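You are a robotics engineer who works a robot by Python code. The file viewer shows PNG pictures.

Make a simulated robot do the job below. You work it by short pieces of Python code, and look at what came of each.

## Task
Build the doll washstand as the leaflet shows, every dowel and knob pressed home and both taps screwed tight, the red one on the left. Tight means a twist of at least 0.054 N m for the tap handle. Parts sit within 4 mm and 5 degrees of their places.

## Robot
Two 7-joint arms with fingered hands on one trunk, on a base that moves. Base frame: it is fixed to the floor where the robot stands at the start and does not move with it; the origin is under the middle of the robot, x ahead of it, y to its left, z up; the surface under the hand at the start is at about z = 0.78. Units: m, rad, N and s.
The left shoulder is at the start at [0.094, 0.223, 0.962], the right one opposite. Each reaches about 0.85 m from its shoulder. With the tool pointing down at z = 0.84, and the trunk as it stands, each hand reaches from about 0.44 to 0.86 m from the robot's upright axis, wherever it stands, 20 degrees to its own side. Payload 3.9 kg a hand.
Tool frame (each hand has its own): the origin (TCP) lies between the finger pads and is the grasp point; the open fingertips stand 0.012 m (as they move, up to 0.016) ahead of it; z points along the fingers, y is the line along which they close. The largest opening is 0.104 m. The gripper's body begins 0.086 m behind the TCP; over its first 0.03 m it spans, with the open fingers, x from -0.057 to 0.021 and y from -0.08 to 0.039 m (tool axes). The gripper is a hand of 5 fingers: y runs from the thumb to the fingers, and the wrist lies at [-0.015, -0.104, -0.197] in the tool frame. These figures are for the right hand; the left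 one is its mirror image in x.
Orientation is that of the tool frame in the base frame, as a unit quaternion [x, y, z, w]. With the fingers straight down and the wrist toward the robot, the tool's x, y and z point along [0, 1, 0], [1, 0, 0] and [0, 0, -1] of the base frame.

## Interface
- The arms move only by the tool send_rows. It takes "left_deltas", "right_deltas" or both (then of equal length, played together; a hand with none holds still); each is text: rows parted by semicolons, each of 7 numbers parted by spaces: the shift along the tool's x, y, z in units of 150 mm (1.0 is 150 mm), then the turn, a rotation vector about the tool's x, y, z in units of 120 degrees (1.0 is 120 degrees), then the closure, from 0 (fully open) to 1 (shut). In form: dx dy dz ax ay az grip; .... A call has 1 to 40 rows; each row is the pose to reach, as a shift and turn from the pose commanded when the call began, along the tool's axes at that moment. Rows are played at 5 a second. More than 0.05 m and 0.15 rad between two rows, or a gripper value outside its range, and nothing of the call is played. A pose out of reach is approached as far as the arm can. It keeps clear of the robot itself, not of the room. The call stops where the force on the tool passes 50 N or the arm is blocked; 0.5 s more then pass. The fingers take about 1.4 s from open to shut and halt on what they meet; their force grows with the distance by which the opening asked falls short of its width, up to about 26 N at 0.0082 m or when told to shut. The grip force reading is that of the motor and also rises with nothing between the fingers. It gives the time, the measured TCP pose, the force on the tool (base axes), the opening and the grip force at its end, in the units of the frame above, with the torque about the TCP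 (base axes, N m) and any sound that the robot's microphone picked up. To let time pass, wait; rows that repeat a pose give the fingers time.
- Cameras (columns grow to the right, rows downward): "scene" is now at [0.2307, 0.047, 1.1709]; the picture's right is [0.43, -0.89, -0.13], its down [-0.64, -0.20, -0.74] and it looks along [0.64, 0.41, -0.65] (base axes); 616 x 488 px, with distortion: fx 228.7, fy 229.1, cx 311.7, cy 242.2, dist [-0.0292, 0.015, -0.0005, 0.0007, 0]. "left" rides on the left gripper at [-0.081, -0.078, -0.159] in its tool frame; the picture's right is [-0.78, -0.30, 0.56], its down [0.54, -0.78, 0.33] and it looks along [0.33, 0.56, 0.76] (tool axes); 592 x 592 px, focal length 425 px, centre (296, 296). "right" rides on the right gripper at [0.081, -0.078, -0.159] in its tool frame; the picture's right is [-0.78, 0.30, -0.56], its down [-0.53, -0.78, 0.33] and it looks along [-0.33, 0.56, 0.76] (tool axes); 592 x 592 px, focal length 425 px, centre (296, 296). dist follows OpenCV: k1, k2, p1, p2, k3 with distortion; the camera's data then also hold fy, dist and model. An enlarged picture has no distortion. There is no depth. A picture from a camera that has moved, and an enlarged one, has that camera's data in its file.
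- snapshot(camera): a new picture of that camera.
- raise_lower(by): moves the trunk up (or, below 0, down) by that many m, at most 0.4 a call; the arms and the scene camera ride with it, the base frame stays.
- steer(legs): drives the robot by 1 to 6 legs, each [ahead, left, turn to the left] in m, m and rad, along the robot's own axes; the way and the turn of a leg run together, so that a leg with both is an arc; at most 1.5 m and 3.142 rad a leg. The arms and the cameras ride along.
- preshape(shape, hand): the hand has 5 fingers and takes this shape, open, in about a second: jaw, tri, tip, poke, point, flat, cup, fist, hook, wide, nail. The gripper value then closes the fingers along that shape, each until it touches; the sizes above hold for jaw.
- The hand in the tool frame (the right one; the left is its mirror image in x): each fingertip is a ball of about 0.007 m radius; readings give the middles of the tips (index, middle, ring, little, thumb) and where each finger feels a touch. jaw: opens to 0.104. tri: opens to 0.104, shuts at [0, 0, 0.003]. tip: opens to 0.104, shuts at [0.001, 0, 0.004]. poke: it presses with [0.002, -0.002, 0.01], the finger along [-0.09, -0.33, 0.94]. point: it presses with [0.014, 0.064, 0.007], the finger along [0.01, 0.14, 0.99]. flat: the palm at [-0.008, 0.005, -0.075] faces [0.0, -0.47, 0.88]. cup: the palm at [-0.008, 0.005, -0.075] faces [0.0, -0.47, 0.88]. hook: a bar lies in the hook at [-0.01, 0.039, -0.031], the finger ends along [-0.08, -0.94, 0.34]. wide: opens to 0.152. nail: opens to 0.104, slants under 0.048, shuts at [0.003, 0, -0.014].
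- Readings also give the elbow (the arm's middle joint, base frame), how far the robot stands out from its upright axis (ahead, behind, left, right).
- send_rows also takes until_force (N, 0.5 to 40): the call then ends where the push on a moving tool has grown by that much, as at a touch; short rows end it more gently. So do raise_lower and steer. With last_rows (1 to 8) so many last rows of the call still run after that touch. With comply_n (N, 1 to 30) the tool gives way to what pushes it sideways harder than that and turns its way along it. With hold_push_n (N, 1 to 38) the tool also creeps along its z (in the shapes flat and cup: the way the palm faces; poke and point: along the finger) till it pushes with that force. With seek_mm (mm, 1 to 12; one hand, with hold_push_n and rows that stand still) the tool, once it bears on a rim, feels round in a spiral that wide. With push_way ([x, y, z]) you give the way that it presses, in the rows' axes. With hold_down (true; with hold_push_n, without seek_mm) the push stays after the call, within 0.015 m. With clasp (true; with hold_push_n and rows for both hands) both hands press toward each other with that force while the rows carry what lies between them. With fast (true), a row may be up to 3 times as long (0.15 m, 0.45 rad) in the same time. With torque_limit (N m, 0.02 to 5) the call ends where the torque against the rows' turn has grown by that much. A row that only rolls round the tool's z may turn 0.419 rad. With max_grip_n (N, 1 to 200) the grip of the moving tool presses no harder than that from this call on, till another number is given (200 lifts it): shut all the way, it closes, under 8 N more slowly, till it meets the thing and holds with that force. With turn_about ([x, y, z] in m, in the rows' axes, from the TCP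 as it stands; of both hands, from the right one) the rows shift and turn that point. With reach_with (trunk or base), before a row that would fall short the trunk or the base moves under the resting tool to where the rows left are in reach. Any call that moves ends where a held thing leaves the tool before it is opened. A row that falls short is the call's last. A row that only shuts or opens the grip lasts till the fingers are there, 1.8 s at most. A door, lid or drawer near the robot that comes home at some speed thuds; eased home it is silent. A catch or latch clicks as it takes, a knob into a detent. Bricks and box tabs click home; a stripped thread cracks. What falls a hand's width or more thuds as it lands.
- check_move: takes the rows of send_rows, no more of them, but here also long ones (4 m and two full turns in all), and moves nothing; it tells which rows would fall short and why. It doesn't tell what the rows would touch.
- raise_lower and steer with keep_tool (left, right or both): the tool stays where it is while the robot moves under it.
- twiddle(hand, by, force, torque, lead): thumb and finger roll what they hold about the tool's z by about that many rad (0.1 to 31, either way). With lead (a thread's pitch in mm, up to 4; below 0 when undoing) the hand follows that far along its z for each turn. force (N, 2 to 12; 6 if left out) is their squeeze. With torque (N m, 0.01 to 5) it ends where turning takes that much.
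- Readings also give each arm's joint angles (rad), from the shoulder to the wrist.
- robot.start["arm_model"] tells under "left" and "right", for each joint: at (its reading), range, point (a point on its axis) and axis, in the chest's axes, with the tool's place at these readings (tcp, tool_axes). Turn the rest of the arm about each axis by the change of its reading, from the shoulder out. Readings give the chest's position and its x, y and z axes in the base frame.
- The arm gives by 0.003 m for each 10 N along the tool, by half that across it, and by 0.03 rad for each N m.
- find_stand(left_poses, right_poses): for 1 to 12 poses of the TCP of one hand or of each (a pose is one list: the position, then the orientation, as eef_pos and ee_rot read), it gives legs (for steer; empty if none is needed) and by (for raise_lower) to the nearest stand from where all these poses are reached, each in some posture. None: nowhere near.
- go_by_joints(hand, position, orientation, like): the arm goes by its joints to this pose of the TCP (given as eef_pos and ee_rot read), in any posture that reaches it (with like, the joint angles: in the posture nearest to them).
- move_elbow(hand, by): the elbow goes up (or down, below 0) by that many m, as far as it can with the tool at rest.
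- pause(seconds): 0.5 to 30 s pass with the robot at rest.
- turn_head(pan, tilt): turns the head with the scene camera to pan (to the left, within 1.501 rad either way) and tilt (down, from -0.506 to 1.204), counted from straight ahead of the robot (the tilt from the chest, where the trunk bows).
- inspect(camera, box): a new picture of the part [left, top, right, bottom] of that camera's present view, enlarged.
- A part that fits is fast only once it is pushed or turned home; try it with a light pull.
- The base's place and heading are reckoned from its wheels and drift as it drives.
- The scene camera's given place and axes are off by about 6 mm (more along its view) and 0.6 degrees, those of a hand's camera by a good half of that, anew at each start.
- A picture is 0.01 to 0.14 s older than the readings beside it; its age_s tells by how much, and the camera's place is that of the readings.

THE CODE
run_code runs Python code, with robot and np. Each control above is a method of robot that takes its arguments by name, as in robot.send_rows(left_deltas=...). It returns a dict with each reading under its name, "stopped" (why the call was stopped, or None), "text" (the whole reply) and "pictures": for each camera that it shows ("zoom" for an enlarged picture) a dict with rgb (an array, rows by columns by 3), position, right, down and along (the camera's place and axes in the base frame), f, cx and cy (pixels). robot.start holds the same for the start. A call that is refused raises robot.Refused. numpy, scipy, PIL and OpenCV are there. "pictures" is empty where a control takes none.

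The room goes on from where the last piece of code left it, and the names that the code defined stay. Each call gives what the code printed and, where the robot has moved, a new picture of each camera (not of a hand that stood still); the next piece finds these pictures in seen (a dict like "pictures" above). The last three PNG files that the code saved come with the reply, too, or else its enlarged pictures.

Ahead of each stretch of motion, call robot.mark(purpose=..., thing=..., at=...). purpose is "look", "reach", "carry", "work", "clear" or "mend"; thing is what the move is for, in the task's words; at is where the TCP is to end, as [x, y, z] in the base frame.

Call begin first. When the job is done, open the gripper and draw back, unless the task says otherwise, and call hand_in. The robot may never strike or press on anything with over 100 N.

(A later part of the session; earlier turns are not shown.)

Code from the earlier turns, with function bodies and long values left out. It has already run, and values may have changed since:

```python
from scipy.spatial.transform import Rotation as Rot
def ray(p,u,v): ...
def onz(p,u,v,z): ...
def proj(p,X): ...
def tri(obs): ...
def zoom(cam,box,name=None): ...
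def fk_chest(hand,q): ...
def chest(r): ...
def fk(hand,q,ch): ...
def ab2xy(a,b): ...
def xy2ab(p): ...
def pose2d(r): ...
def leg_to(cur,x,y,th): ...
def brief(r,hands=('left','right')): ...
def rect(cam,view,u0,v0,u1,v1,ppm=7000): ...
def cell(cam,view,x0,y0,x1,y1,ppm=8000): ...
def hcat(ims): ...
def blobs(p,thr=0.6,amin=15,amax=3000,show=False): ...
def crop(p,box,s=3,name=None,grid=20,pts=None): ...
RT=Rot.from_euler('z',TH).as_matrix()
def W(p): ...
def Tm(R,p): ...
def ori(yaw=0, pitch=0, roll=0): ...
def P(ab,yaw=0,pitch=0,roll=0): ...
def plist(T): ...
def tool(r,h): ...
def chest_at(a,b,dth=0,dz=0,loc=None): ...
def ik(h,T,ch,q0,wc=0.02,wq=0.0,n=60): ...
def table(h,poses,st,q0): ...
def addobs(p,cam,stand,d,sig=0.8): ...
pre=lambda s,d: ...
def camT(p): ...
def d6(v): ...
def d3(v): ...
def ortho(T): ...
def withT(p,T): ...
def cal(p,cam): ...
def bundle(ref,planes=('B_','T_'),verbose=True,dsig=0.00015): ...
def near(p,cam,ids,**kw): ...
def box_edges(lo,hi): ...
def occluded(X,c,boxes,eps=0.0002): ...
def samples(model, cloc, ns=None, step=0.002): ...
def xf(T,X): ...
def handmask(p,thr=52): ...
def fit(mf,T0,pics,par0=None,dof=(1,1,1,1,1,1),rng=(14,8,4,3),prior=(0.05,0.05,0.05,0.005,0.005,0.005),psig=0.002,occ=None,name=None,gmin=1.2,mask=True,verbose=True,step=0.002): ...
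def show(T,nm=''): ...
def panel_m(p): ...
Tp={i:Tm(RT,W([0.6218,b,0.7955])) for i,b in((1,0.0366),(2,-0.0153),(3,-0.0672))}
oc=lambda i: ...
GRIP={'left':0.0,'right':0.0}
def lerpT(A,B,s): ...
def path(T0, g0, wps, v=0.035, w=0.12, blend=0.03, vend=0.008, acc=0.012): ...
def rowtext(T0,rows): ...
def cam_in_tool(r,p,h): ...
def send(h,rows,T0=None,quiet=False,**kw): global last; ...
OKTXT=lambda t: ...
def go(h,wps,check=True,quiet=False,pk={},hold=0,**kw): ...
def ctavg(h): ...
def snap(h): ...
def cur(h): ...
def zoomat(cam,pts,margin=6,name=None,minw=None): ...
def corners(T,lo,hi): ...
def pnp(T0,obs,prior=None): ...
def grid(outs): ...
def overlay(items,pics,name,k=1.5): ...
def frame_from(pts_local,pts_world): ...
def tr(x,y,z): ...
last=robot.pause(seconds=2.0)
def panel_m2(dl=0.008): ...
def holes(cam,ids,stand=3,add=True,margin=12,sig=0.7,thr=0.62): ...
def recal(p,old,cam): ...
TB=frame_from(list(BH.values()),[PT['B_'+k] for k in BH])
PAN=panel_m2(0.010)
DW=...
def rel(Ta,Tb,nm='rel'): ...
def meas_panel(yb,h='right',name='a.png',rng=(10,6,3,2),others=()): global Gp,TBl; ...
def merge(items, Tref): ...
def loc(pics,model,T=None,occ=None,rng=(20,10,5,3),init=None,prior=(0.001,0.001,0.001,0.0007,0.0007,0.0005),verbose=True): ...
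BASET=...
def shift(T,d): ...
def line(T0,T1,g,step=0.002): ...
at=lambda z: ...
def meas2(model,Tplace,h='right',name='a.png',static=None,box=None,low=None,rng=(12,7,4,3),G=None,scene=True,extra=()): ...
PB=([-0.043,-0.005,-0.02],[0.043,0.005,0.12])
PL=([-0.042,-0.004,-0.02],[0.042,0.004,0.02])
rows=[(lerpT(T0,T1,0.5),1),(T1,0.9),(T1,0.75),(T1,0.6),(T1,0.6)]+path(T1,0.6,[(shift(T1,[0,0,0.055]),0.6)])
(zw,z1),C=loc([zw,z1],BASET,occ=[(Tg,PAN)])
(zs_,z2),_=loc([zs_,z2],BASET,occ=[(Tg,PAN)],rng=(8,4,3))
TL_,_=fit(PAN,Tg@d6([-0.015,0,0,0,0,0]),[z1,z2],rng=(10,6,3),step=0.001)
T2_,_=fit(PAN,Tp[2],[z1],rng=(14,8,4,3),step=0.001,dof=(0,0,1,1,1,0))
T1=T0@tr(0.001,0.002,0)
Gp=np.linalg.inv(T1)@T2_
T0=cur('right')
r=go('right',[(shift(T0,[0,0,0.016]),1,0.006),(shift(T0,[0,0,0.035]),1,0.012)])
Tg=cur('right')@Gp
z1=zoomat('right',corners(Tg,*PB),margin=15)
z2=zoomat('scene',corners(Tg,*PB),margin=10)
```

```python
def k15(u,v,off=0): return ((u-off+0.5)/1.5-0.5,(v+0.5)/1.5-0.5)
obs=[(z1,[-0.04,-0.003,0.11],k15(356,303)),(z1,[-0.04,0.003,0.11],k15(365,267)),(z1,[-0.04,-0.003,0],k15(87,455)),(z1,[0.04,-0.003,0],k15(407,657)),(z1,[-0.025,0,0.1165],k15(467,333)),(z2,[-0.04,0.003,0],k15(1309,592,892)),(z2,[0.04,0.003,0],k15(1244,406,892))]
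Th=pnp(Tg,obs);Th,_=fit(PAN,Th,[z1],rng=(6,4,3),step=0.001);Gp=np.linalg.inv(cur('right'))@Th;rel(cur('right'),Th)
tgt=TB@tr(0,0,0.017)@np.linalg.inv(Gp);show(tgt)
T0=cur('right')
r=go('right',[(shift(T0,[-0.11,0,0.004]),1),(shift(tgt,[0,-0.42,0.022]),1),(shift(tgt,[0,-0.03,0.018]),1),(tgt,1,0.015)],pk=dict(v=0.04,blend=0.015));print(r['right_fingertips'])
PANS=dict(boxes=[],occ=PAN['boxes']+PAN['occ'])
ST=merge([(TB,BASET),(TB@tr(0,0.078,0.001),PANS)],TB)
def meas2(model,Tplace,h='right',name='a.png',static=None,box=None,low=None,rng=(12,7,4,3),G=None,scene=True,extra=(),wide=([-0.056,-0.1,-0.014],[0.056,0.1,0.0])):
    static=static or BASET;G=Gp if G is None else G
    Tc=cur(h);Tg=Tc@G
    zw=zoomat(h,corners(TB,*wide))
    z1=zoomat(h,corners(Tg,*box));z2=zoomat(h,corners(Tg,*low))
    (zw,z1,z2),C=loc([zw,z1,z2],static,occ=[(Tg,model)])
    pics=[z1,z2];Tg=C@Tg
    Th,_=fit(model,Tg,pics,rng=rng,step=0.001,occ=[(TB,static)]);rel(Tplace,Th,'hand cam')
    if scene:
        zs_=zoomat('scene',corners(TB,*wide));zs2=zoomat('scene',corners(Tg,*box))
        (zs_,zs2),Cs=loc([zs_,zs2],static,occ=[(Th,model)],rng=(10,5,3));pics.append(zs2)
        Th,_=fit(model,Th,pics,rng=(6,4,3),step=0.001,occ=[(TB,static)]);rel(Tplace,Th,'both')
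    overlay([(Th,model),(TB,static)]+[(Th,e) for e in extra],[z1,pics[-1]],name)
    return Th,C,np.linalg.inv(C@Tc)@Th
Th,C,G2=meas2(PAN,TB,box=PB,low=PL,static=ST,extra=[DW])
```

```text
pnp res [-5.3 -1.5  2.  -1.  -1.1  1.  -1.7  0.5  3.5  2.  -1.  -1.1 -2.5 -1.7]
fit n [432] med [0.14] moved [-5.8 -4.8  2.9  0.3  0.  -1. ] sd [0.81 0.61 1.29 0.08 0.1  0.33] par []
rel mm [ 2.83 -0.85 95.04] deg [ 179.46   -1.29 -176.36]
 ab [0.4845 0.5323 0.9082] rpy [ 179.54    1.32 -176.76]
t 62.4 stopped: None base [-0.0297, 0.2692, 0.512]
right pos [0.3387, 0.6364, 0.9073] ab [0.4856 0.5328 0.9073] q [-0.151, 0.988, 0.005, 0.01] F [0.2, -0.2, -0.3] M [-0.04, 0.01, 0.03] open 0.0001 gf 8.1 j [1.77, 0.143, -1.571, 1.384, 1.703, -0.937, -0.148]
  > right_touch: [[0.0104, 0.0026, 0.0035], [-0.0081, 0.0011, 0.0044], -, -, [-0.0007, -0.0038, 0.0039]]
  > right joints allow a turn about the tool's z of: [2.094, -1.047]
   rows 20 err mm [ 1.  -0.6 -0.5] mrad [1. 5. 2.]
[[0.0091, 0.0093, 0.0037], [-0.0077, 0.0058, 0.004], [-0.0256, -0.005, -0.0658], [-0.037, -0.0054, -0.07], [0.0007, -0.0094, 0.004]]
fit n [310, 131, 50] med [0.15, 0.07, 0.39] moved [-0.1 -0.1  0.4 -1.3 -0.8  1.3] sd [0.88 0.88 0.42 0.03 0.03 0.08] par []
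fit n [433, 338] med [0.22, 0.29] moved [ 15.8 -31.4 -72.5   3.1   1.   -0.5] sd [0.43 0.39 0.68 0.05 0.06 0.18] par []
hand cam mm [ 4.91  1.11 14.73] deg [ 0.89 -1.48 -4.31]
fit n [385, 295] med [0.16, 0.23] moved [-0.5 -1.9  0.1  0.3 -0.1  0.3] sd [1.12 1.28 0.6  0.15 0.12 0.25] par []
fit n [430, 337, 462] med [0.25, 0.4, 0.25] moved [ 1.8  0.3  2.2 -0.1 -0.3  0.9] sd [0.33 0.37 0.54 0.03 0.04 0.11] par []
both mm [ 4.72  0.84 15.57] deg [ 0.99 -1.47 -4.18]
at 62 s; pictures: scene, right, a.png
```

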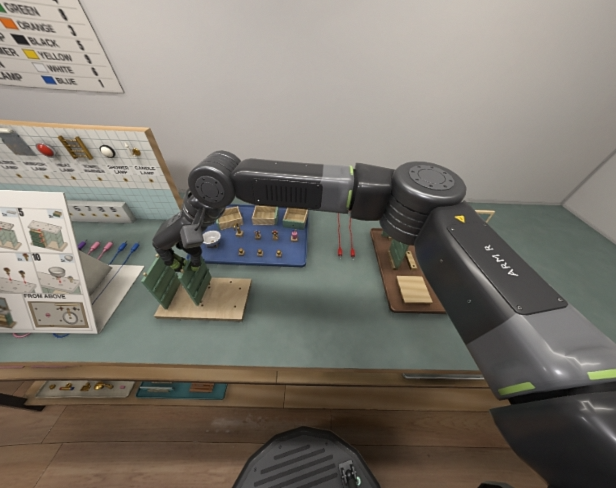

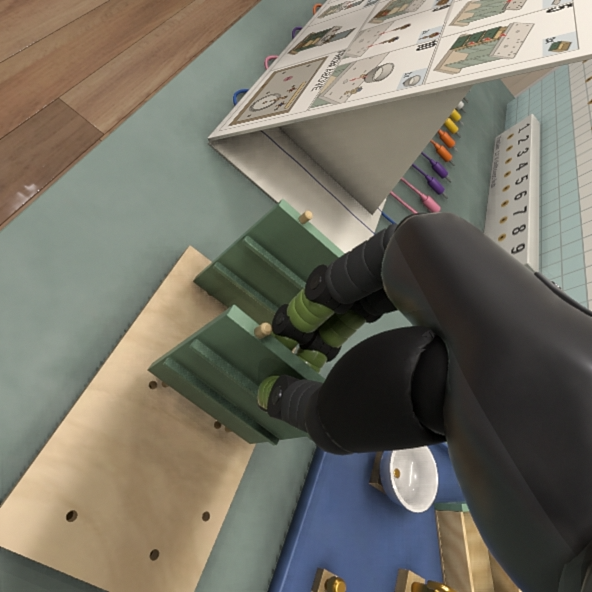

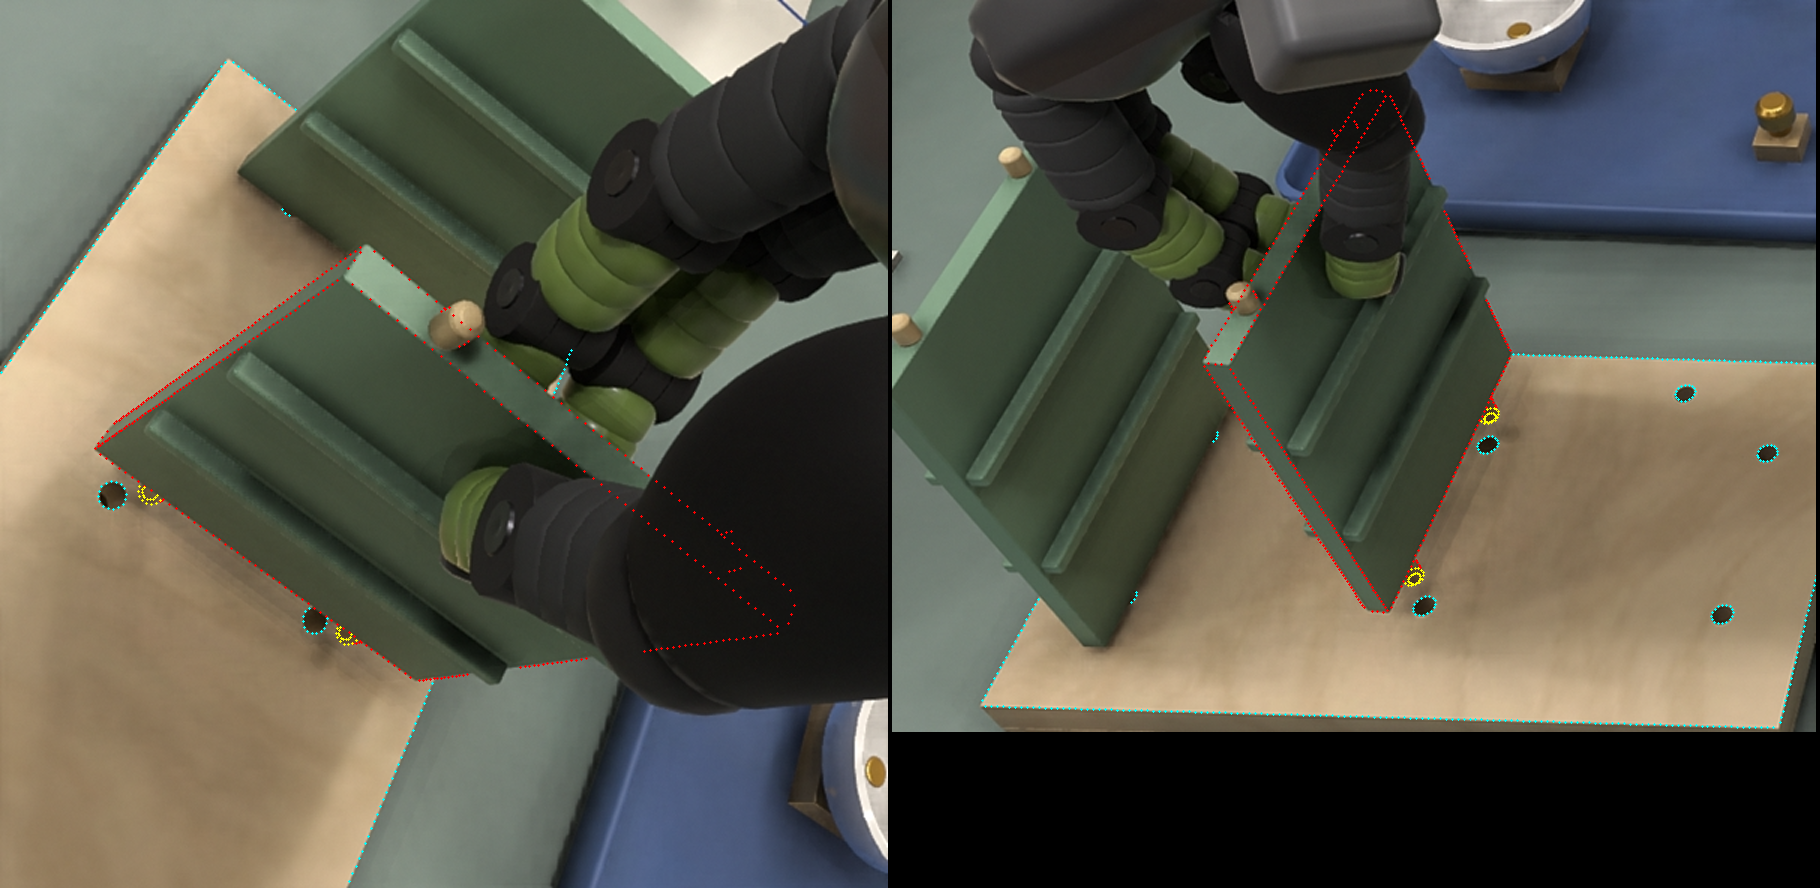

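```python
Gp=G2
def at(Tpl,z,pre=np.eye(4)): return np.linalg.inv(C)@Tpl@tr(0,0,z)@pre@np.linalg.inv(Gp)
T0=cur('right');T1=at(TB,0.0127)
r=send('right',[(lerpT(T0,T1,0.4),1),(lerpT(T0,T1,0.8),1),(T1,1)],T0);print(r['right_fingertips'])
Th,C,G2=meas2(PAN,TB,box=PB,low=PL,static=ST,extra=[DW]);print(last['clock'])
```

```text
t 63.4 stopped: None base [-0.0297, 0.2692, 0.512]
right pos [0.3351, 0.6368, 0.9045] ab [0.4822 0.5341 0.9045] q [-0.189, 0.982, -0.003, -0.003] F [0.6, 0.1, 0.4] M [0.01, 0.01, -0.01] open 0.0001 gf 7.9 j [1.744, 0.119, -1.538, 1.323, 1.772, -0.993, -0.279]
  > right_touch: [[0.0103, 0.0023, 0.0046], [-0.0075, 0.0013, 0.004], -, -, [0.0004, -0.0046, 0.0039]]
  > right joints allow a turn about the tool's z of: [2.094, -1.047]
[[0.0091, 0.0093, 0.0037], [-0.0077, 0.0058, 0.004], [-0.0256, -0.005, -0.0658], [-0.037, -0.0054, -0.07], [0.0007, -0.0094, 0.004]]
fit n [287, 131, 50] med [0.18, 0.09, 0.56] moved [ 0.1 -0.  -0.2 -0.9 -0.2  0.1] sd [0.87 0.88 0.39 0.03 0.04 0.09] par []
fit n [427, 318] med [0.22, 0.34] moved [-0.2 -0.8 -2.5  0.2  0.3 -0.8] sd [0.44 0.42 0.66 0.04 0.06 0.18] par []
hand cam mm [-0.62  0.9  12.68] deg [ 0.12 -0.13  0.08]
fit n [392, 317] med [0.14, 0.17] moved [ 0.  -2.3  0.1  0.3 -0.1  0.4] sd [0.81 1.05 0.51 0.13 0.11 0.21] par []
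fit n [425, 317, 461] med [0.27, 0.43, 0.31] moved [ 1.5  0.3  2.5 -0.2 -0.3  0.9] sd [0.33 0.41 0.55 0.03 0.03 0.1 ] par []
both mm [-0.79  0.6  13.62] deg [ 0.2  -0.11  0.22]
63.4
at 63 s; pictures: scene, right, a.png
```

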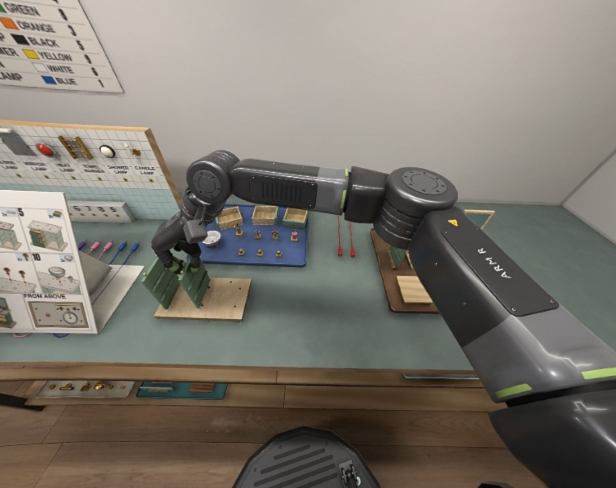

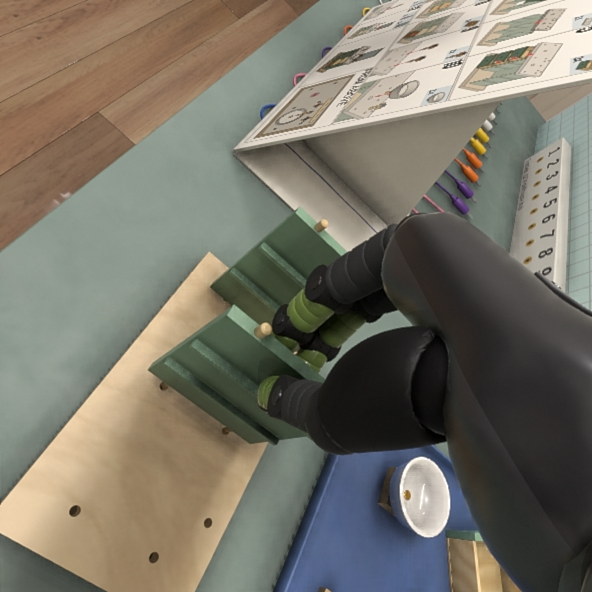

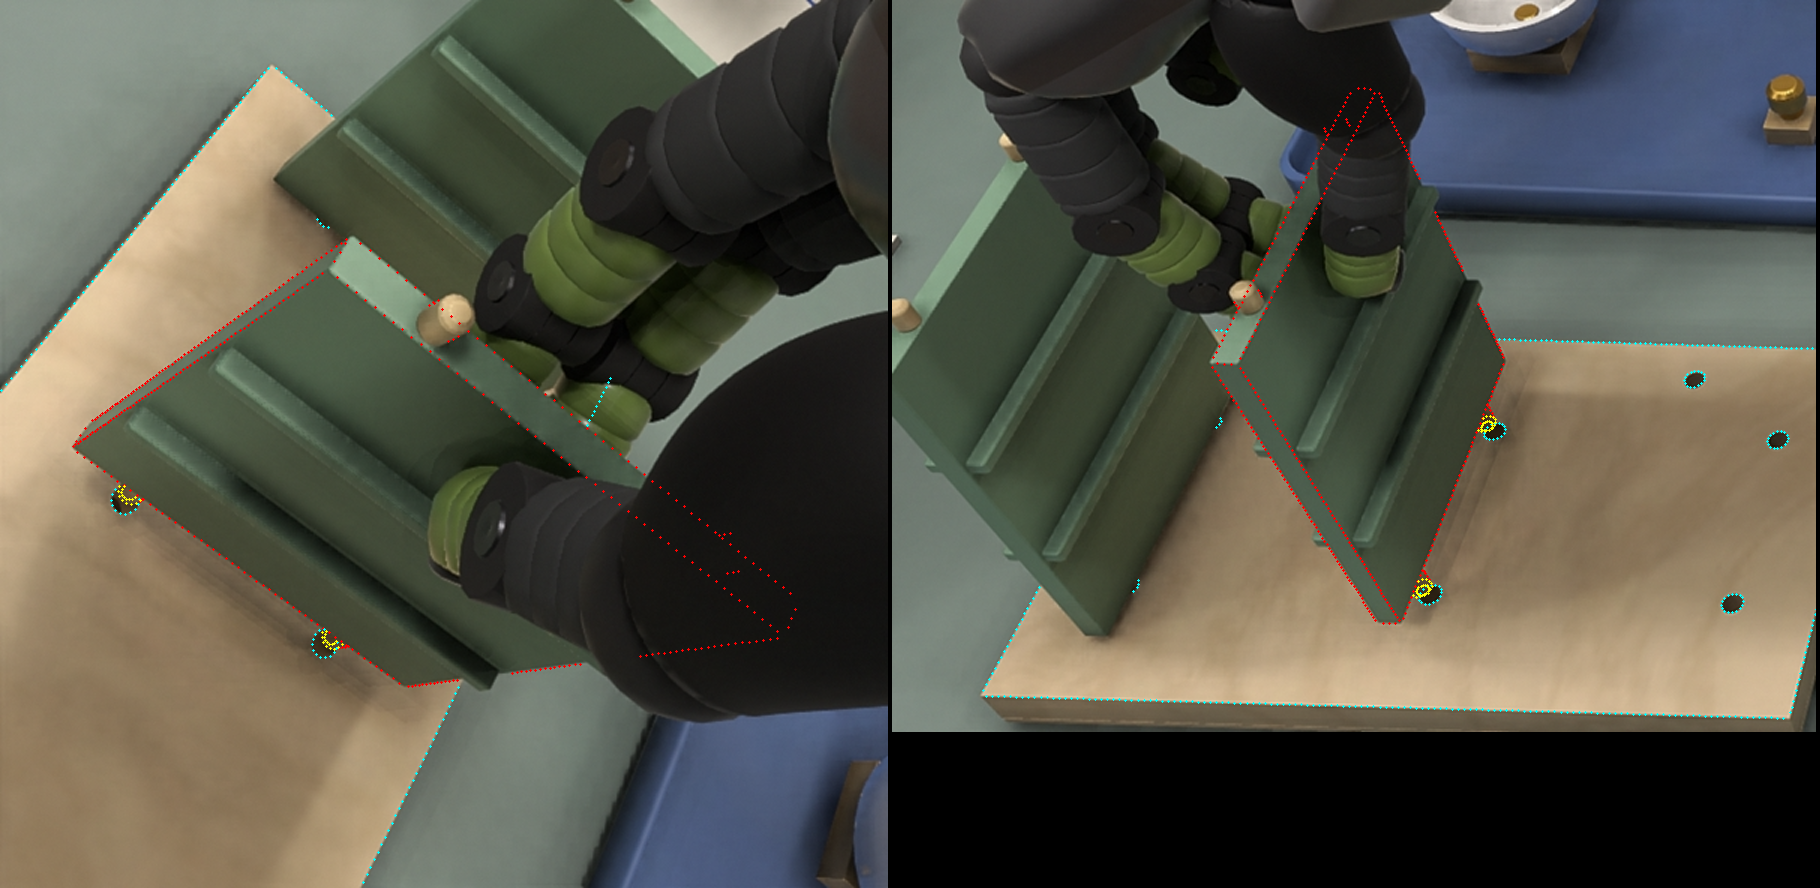

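```python
Gp=G2;T0=cur('right')
robot.mark(purpose='work',thing='second side panel',at=list(map(float,at(TB,0)[:3,3])))
rows=[(at(TB,0.0122),1)]+line(at(TB,0.0122),at(TB,-0.005),1,0.0015)
r=send('right',rows,T0,until_force=9);print(r['right_fingertips'])
Th,C,G2=meas2(PAN,TB,box=PB,low=PL,static=ST)
```

```text
t 66.4 stopped: stopped in row 13 (right hand): the force on the tool changed by as much as was asked; the commanded pose now lies on the row's line, as far along as the tool got base [-0.0297, 0.2692, 0.512]
right pos [0.3377, 0.6355, 0.8934] ab [0.4844 0.5322 0.8934] q [-0.187, 0.982, -0.006, -0.004] F [-1.4, 0.6, 0.4] M [0.0, -0.02, 0.0] open 0.0001 gf 8.1 j [1.723, 0.113, -1.541, 1.314, 1.756, -0.99, -0.281]
  > right_touch: [[0.0098, 0.0028, 0.0046], [-0.0079, 0.0007, 0.0043], -, -, [0.0, -0.0035, 0.0035]]
  > right joints allow a turn about the tool's z of: [2.269, -1.047]
  > stopped in row 13 (right hand): the force on the tool changed by as much as was asked; the commanded pose now lies on the row's line, as far along as the tool got
[[0.009, 0.0081, 0.0039], [-0.0075, 0.0047, 0.0047], [-0.0256, -0.005, -0.0658], [-0.037, -0.0054, -0.07], [0.0004, -0.0101, 0.0042]]
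fit n [270, 113, 31] med [0.12, 0.05, 0.51] moved [ 0.1 -0.2  0.9 -1.9  0.5  1.2] sd [0.85 0.91 0.41 0.02 0.04 0.09] par []
fit n [424, 303] med [0.26, 0.35] moved [ 0.9  3.4 -1.2 -0.2  0.3  0.7] sd [0.45 0.43 0.7  0.04 0.06 0.18] par []
hand cam mm [0.18 0.24 3.32] deg [-0.14  0.24 -0.06]
fit n [366, 305] med [0.1, 0.12] moved [ 0.1 -2.4  0.1  0.2 -0.   0.5] sd [0.82 1.07 0.5  0.13 0.11 0.21] par []
fit n [420, 304, 445] med [0.26, 0.41, 0.26] moved [ 0.8  0.2  1.8 -0.1 -0.2  0.5] sd [0.33 0.41 0.5  0.03 0.03 0.09] par []
both mm [0.08 0.08 3.87] deg [-0.09  0.25  0.05]
at 66 s; pictures: scene, right, a.png
```

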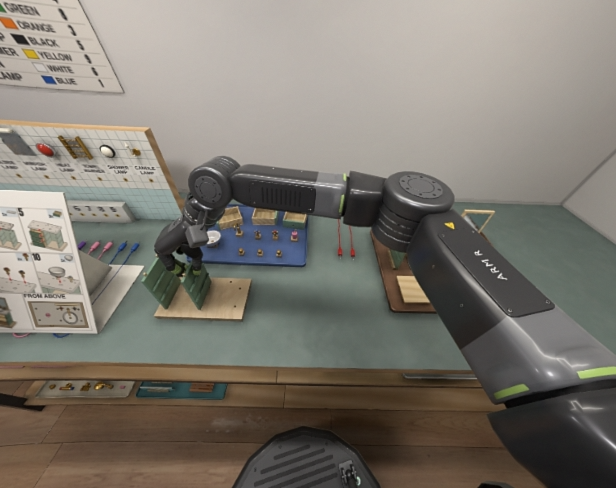

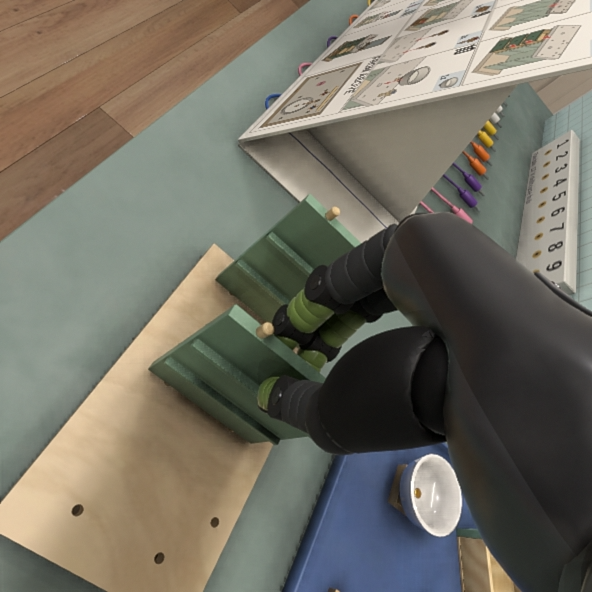

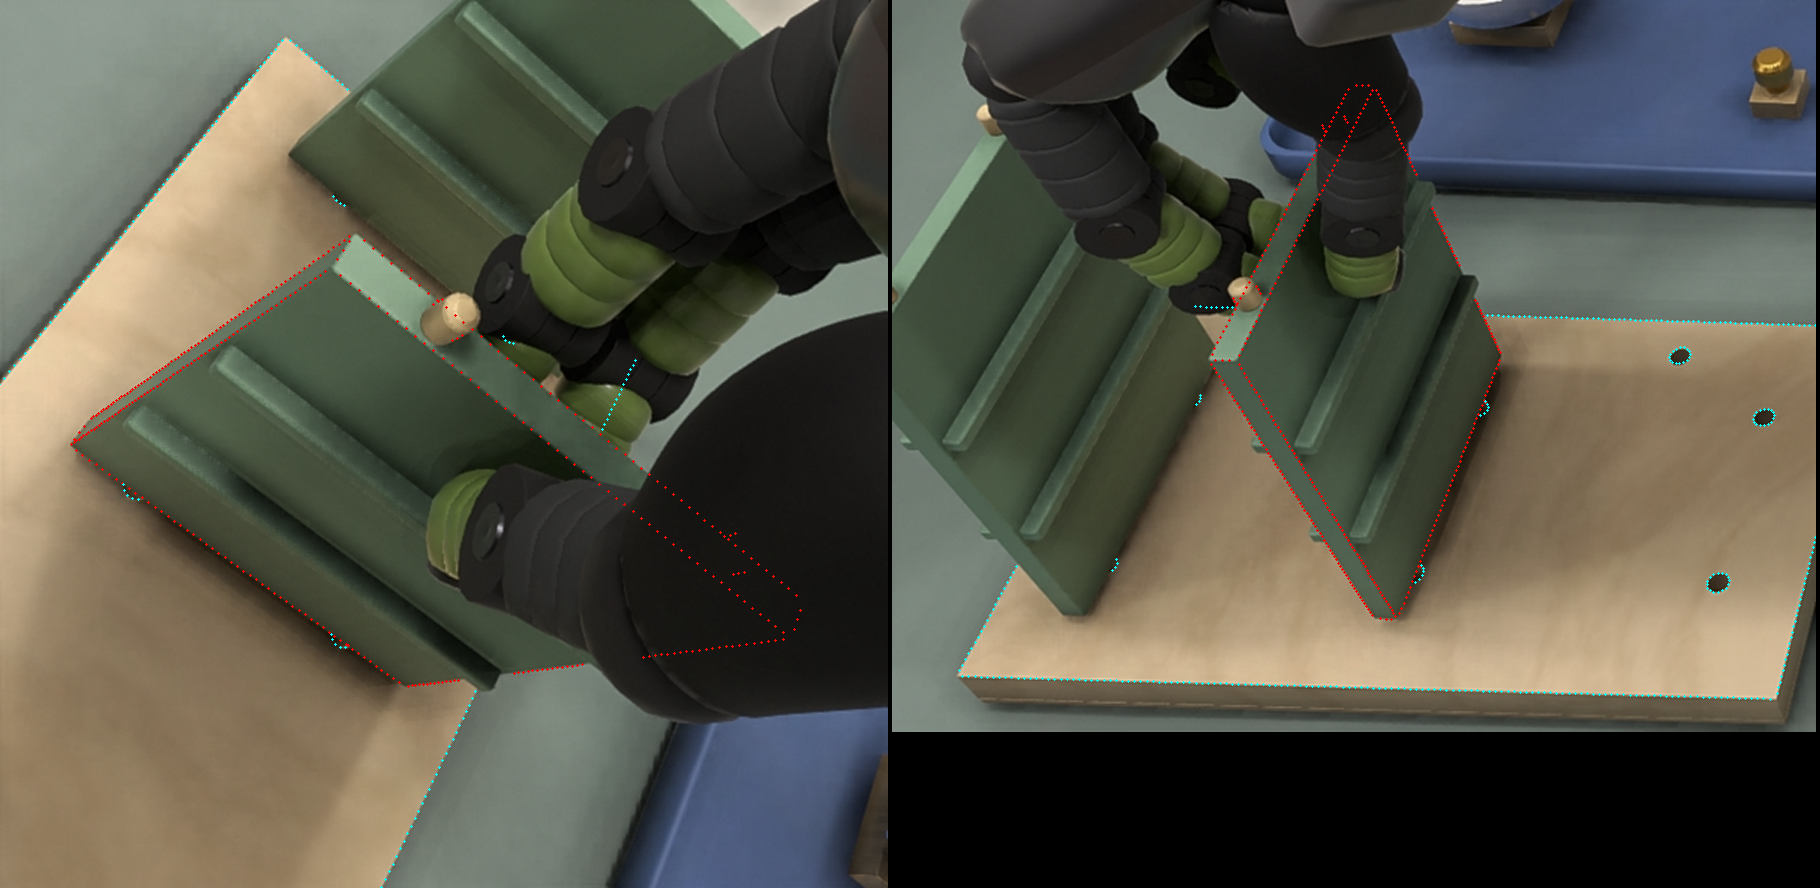

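```python
def go(h,wps,check=True,quiet=False,pk={},hold=0,T0=None,pre=(),g0=None,**kw):
    T0=cur(h) if T0 is None else T0
    pre=list(pre);Ts,gs=(pre[-1] if pre else (T0,GRIP[h]))
    rows=pre+path(Ts,gs,wps,**pk);rows+=[rows[-1]]*hold
    assert len(rows)<=40,len(rows)
    if check:
        c=robot.check_move(**{h+'_deltas':rowtext(T0,rows)})
        if not OKTXT(c['text']): print('CHECK:',c['text']);raise RuntimeError('not reachable')
    r=send(h,rows,T0,quiet,**kw)
    Tn=cur(h);D=np.linalg.inv(rows[-1][0])@Tn;CMD[h]=rows[-1][0]
    if not quiet: print('   rows',len(rows),'err mm',(RT.T@(Tn[:3,3]-rows[-1][0][:3,3])*1000).round(1),'mrad',(Rot.from_matrix(D[:3,:3]).as_rotvec()*1000).round(0))
    return r
CMD={}
T0=C@cur('right')
robot.mark(purpose='reach',thing='third side panel',at=list(map(float,W([0.6221,0.0371,0.891]))))
r=go('right',[(shift(T0,[0,0,0.05]),0.78,0.02),(P([0.52,0.40,0.97],90),0.78),(P([0.60,0.10,0.97],90),0.78),(P([0.6221,0.0371,0.95],90),0.78),(P([0.6221,0.0371,0.891],90),0.78,0.015)],pk=dict(v=0.042,blend=0.02),T0=T0,pre=[(T0,0.88),(T0,0.78),(T0,0.78)])
z1=zoomat('right',corners(Tp[1],*PB))
T2_,_=fit(PAN,Tp[1],[z1],rng=(14,8,4,3),step=0.001,dof=(0,0,1,1,1,0));show(T2_);D=rel(cur('right'),T2_@tr(0,0,0.095),'grip point in tool')
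overlay([(T2_,PAN)],[z1],'a.png')
```

```text
t 73.5 stopped: None base [-0.0297, 0.2692, 0.512]
right pos [0.5912, 0.1899, 0.891] ab [0.6198 0.0377 0.891 ] q [-0.122, 0.993, 0.001, 0.001] F [-0.7, 0.1, 0.7] M [-0.05, 0.04, -0.01] open 0.0216 gf 0.1 j [1.573, 1.18, -1.351, 1.386, 2.086, -1.367, -1.141]
  > right joints allow a turn about the tool's z of: [3.84, -1.92]
   rows 24 err mm [-3.1 -0.4 -0.5] mrad [-2. -4.  6.]
fit n [414] med [0.3] moved [ 0.   0.  -2.2 -0.7  0.1  0. ] sd [0.   0.   1.1  0.03 0.03 0.  ] par []
 ab [0.6214 0.0373 0.7959] rpy [ 0.07  0.05 -0.11]
grip point in tool mm [-2.47  0.48 -0.33] deg [179.93  -0.27 179.75]
at 73 s; pictures: scene, right, a.png
```

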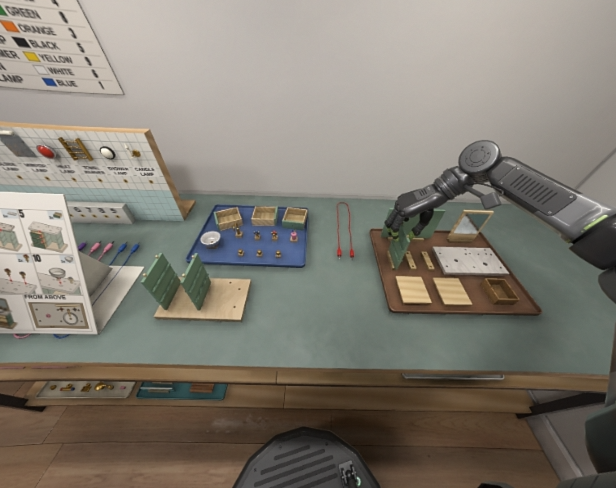

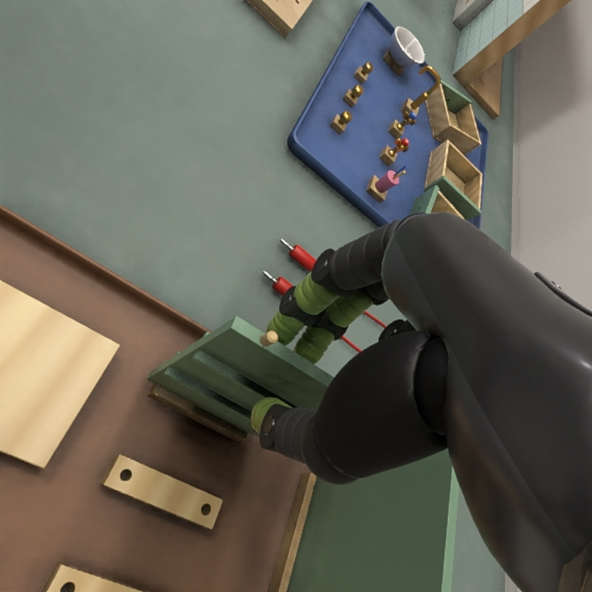

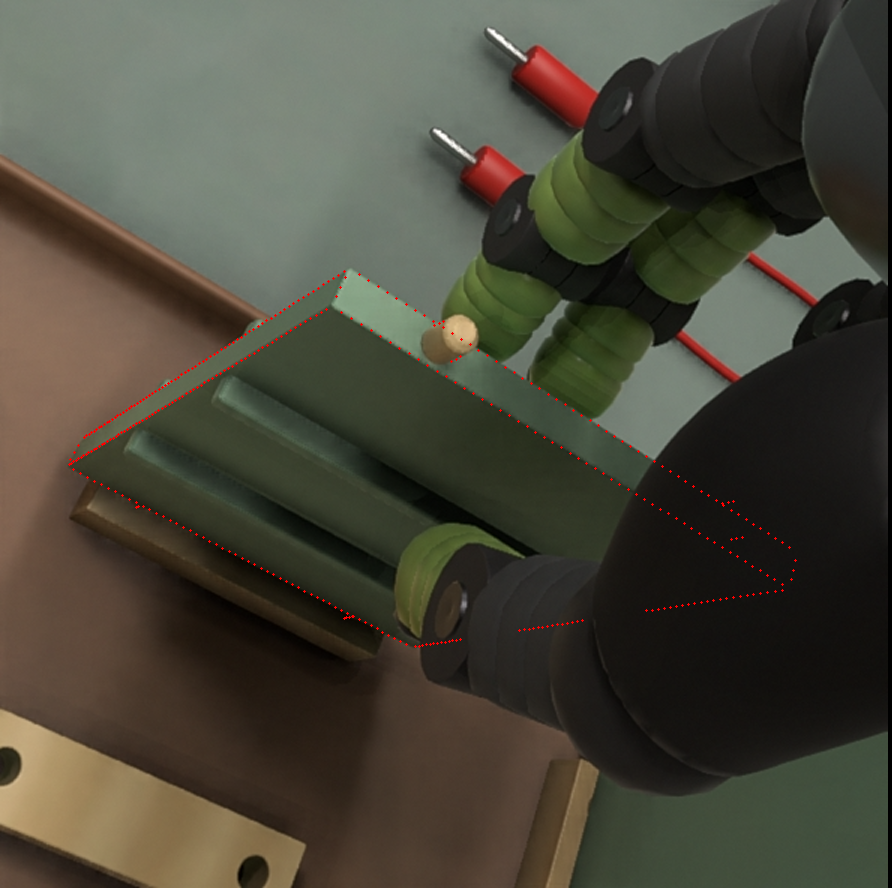

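```python
T0=cur('right');T1=T0@tr(-0.002,0.0005,0)
r=send('right',[(T1,0.9),(T1,1.0)],T0,max_grip_n=8);print(r['right_fingertips'])
assert r['right_grasp_force']>6
Gp=np.linalg.inv(T1)@T2_
TR_=TB@tr(0,-0.078,0);tgt=TR_@tr(0,0,0.017)@np.linalg.inv(Gp)
robot.mark(purpose='carry',thing='third side panel',at=list(map(float,(tr(0,0,-0.017)@tgt)[:3,3])))
T0=cur('right')
r=go('right',[(shift(T0,[0,0,0.016]),1,0.006),(shift(T0,[0,0,0.035]),1,0.012),(shift(tgt,[0.02,-0.2,0.025]),1),(shift(tgt,[0,-0.03,0.018]),1),(tgt,1,0.015)],pk=dict(v=0.04,blend=0.012));print(r['right_fingertips'])
ST=merge([(TB,BASET),(TB@tr(0,0.078,0.001),PANS),(TB@tr(0,0,0.0036),PANS)],TB)
Th,C,G2=meas2(PAN,TR_,box=PB,low=PL,static=ST,extra=[DW],rng=(20,12,7,4,3))
```

```text
t 74.7 stopped: None base [-0.0297, 0.2692, 0.512]
right pos [0.593, 0.1906, 0.8907] ab [0.6217 0.038  0.8907] q [-0.122, 0.993, 0.001, 0.001] F [-0.3, 0.5, 0.2] M [-0.03, 0.02, 0.05] open 0.0028 gf 8.5 j [1.574, 1.173, -1.349, 1.375, 2.084, -1.37, -1.143]
  > right_touch: [[0.0084, 0.003, 0.0042], [-0.0091, 0.0019, 0.0044], -, -, [0.0004, -0.0048, 0.0029]]
  > right joints allow a turn about the tool's z of: [3.84, -1.92]
[[0.0084, 0.0083, 0.0043], [-0.0094, 0.007, 0.0034], [-0.0264, -0.0067, -0.0579], [-0.036, -0.0078, -0.0646], [0.0003, -0.0097, 0.0031]]
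t 79.5 stopped: None base [-0.0297, 0.2692, 0.512]
right pos [0.3528, 0.5602, 0.9072] ab [0.4804 0.4555 0.9072] q [-0.122, 0.993, 0.001, 0.0] F [-0.6, 1.0, -0.5] M [0.0, -0.01, 0.0] open 0.0019 gf 8.2 j [1.747, 0.379, -1.525, 1.667, 1.62, -0.977, -0.016]
  > right_touch: [[0.0078, 0.0028, 0.0043], [-0.009, 0.0026, 0.0047], -, -, [-0.0011, -0.0046, 0.0031]]
  > right joints allow a turn about the tool's z of: [3.142, -1.92]
   rows 19 err mm [-2.6  1.2  0.5] mrad [-0.  2. -5.]
[[0.0084, 0.0083, 0.0043], [-0.0094, 0.007, 0.0034], [-0.0251, -0.0047, -0.066], [-0.0371, -0.0047, -0.0704], [-0.0015, -0.0091, 0.0034]]
fit n [278, 189, 123] med [0.13, 0.09, 0.12] moved [-1.   2.6  0.3 -1.1  0.3  1. ] sd [1.54 2.6  0.41 0.04 0.04 0.12] par []
fit n [420, 372] med [0.27, 0.46] moved [-18.2 -10.5 -18.1   2.2  -1.9   0.4] sd [0.53 0.51 0.69 0.06 0.06 0.23] par []
hand cam mm [ 0.4  -1.06 16.75] deg [-0.96 -0.63 -0.76]
fit n [308, 243] med [0.1, 0.07] moved [-0.2 -2.6 -0.1  0.4  0.2  0.2] sd [0.82 1.16 0.52 0.14 0.1  0.23] par []
fit n [417, 373, 445] med [0.29, 0.6, 0.39] moved [ 2.3  0.5  3.  -0.3 -0.4  1.2] sd [0.36 0.41 0.54 0.04 0.04 0.12] par []
both mm [ 0.08 -1.39 17.99] deg [-0.83 -0.6  -0.59]
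at 80 s; pictures: scene, right, a.png
```

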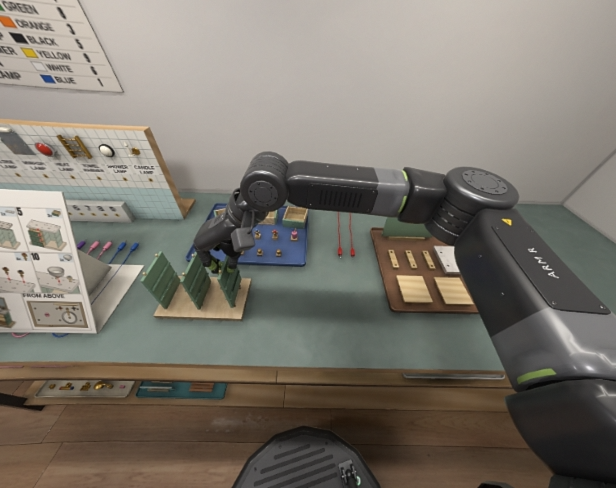

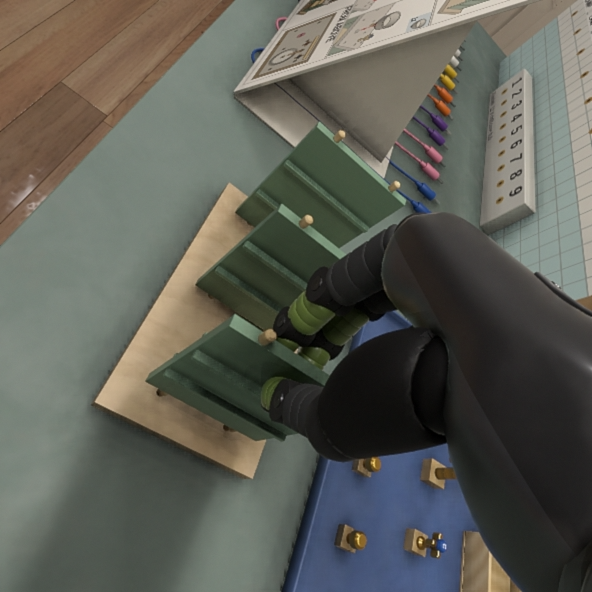

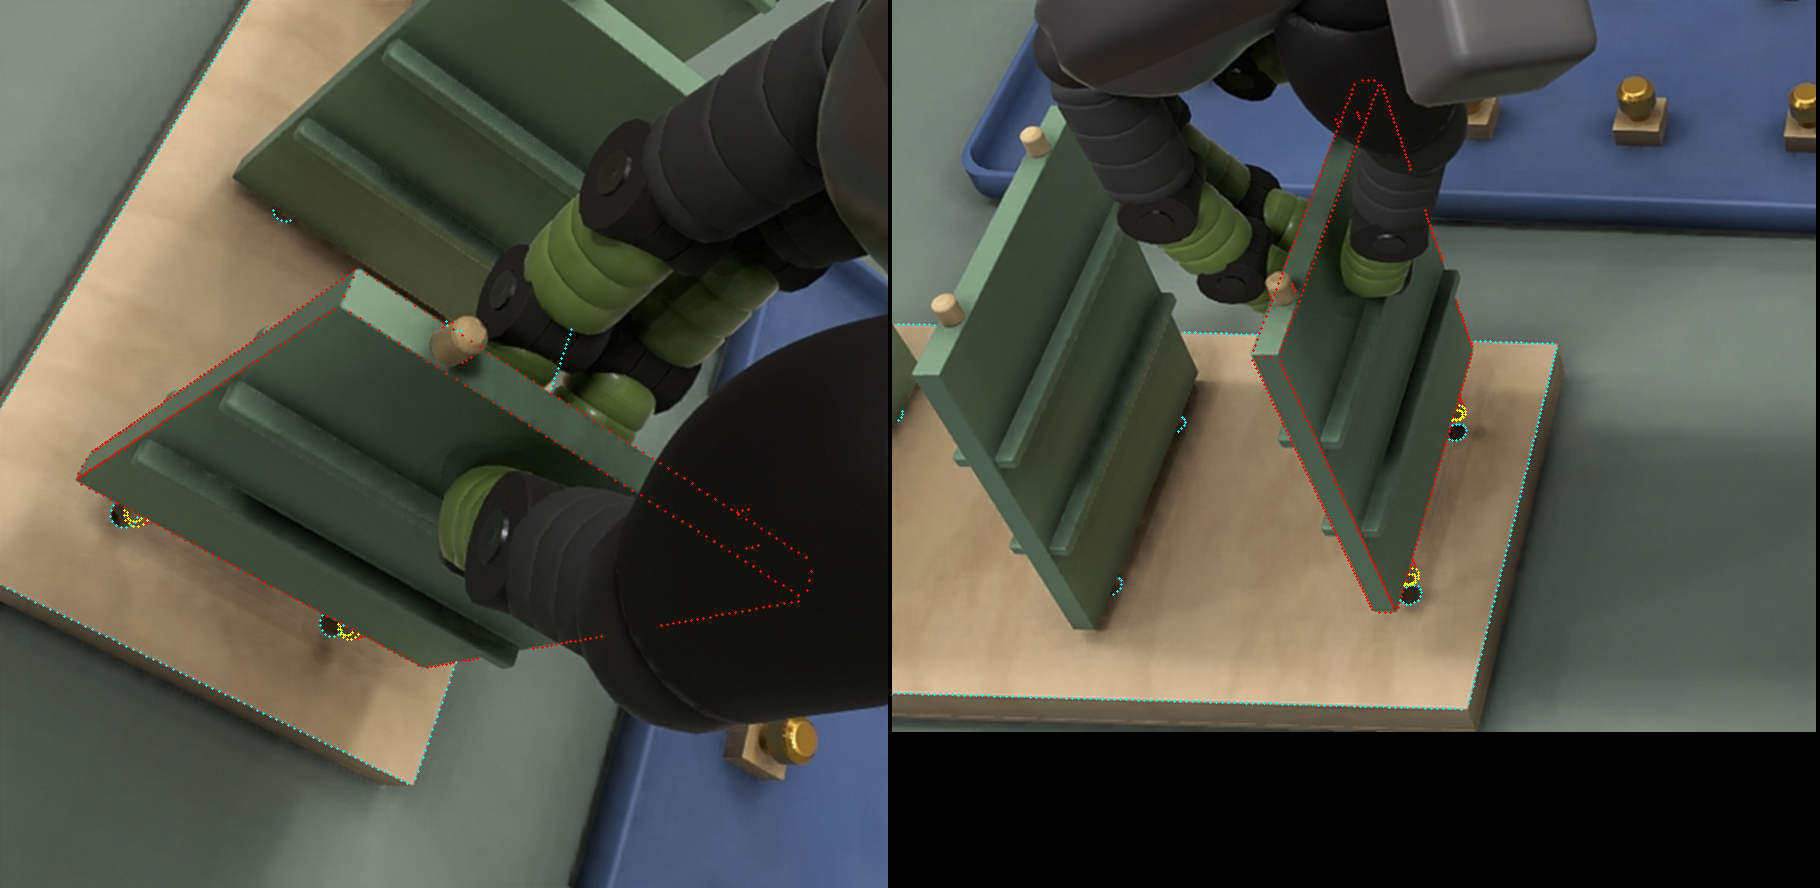

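```python
Gp=G2;T0=cur('right')
robot.mark(purpose='work',thing='third side panel',at=list(map(float,at(TR_,0)[:3,3])))
rows=[(at(TR_,0.015),1),(at(TR_,0.013),1)]+line(at(TR_,0.013),at(TR_,-0.005),1,0.0015)
r=send('right',rows,T0,until_force=8);print(r['right_fingertips'])
Th,C,G2=meas2(PAN,TR_,box=PB,low=PL,static=ST)
```

```text
t 82.6 stopped: None base [-0.0297, 0.2692, 0.512]
right pos [0.3528, 0.5587, 0.8892] ab [0.4801 0.454  0.8892] q [-0.127, 0.992, 0.011, -0.004] F [-1.4, -0.6, 7.2] M [-0.01, 0.03, -0.02] open 0.003 gf 8.1 j [1.71, 0.391, -1.548, 1.669, 1.607, -0.925, -0.042]
  > right_touch: [[0.0082, 0.0025, 0.0038], [-0.0094, 0.0032, 0.003], -, -, [-0.0009, -0.0031, 0.0034]]
  > right joints allow a turn about the tool's z of: [3.316, -2.269]
[[0.0084, 0.0083, 0.0043], [-0.0089, 0.0075, 0.0039], [-0.0251, -0.0047, -0.066], [-0.0371, -0.0047, -0.0704], [-0.0015, -0.0091, 0.0034]]
fit n [256, 171, 103] med [0.08, 0.08, 0.11] moved [-0.4  0.4 -1.8  0.5 -0.1 -0.5] sd [0.87 1.2  0.39 0.03 0.03 0.1 ] par []
fit n [352, 320] med [0.27, 0.4] moved [ 2.2 -6.6 -2.7  0.7  0.5  2. ] sd [0.85 0.56 0.83 0.06 0.08 0.26] par []
hand cam mm [0.37 0.7  2.14] deg [ 0.44 -0.5  -0.23]
fit n [290, 215] med [0.12, 0.13] moved [ 0.1 -2.4 -0.2  0.3 -0.   0.3] sd [0.81 1.25 0.53 0.14 0.1  0.24] par []
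fit n [398, 333, 419] med [0.3, 0.65, 0.4] moved [-8.5  6.1  4.7 -0.5 -0.7  2.2] sd [0.38 0.52 0.57 0.04 0.04 0.12] par []
both mm [-0.14  0.02  4.31] deg [-0.05 -0.15  0.05]
at 83 s; pictures: scene, right, a.png
```

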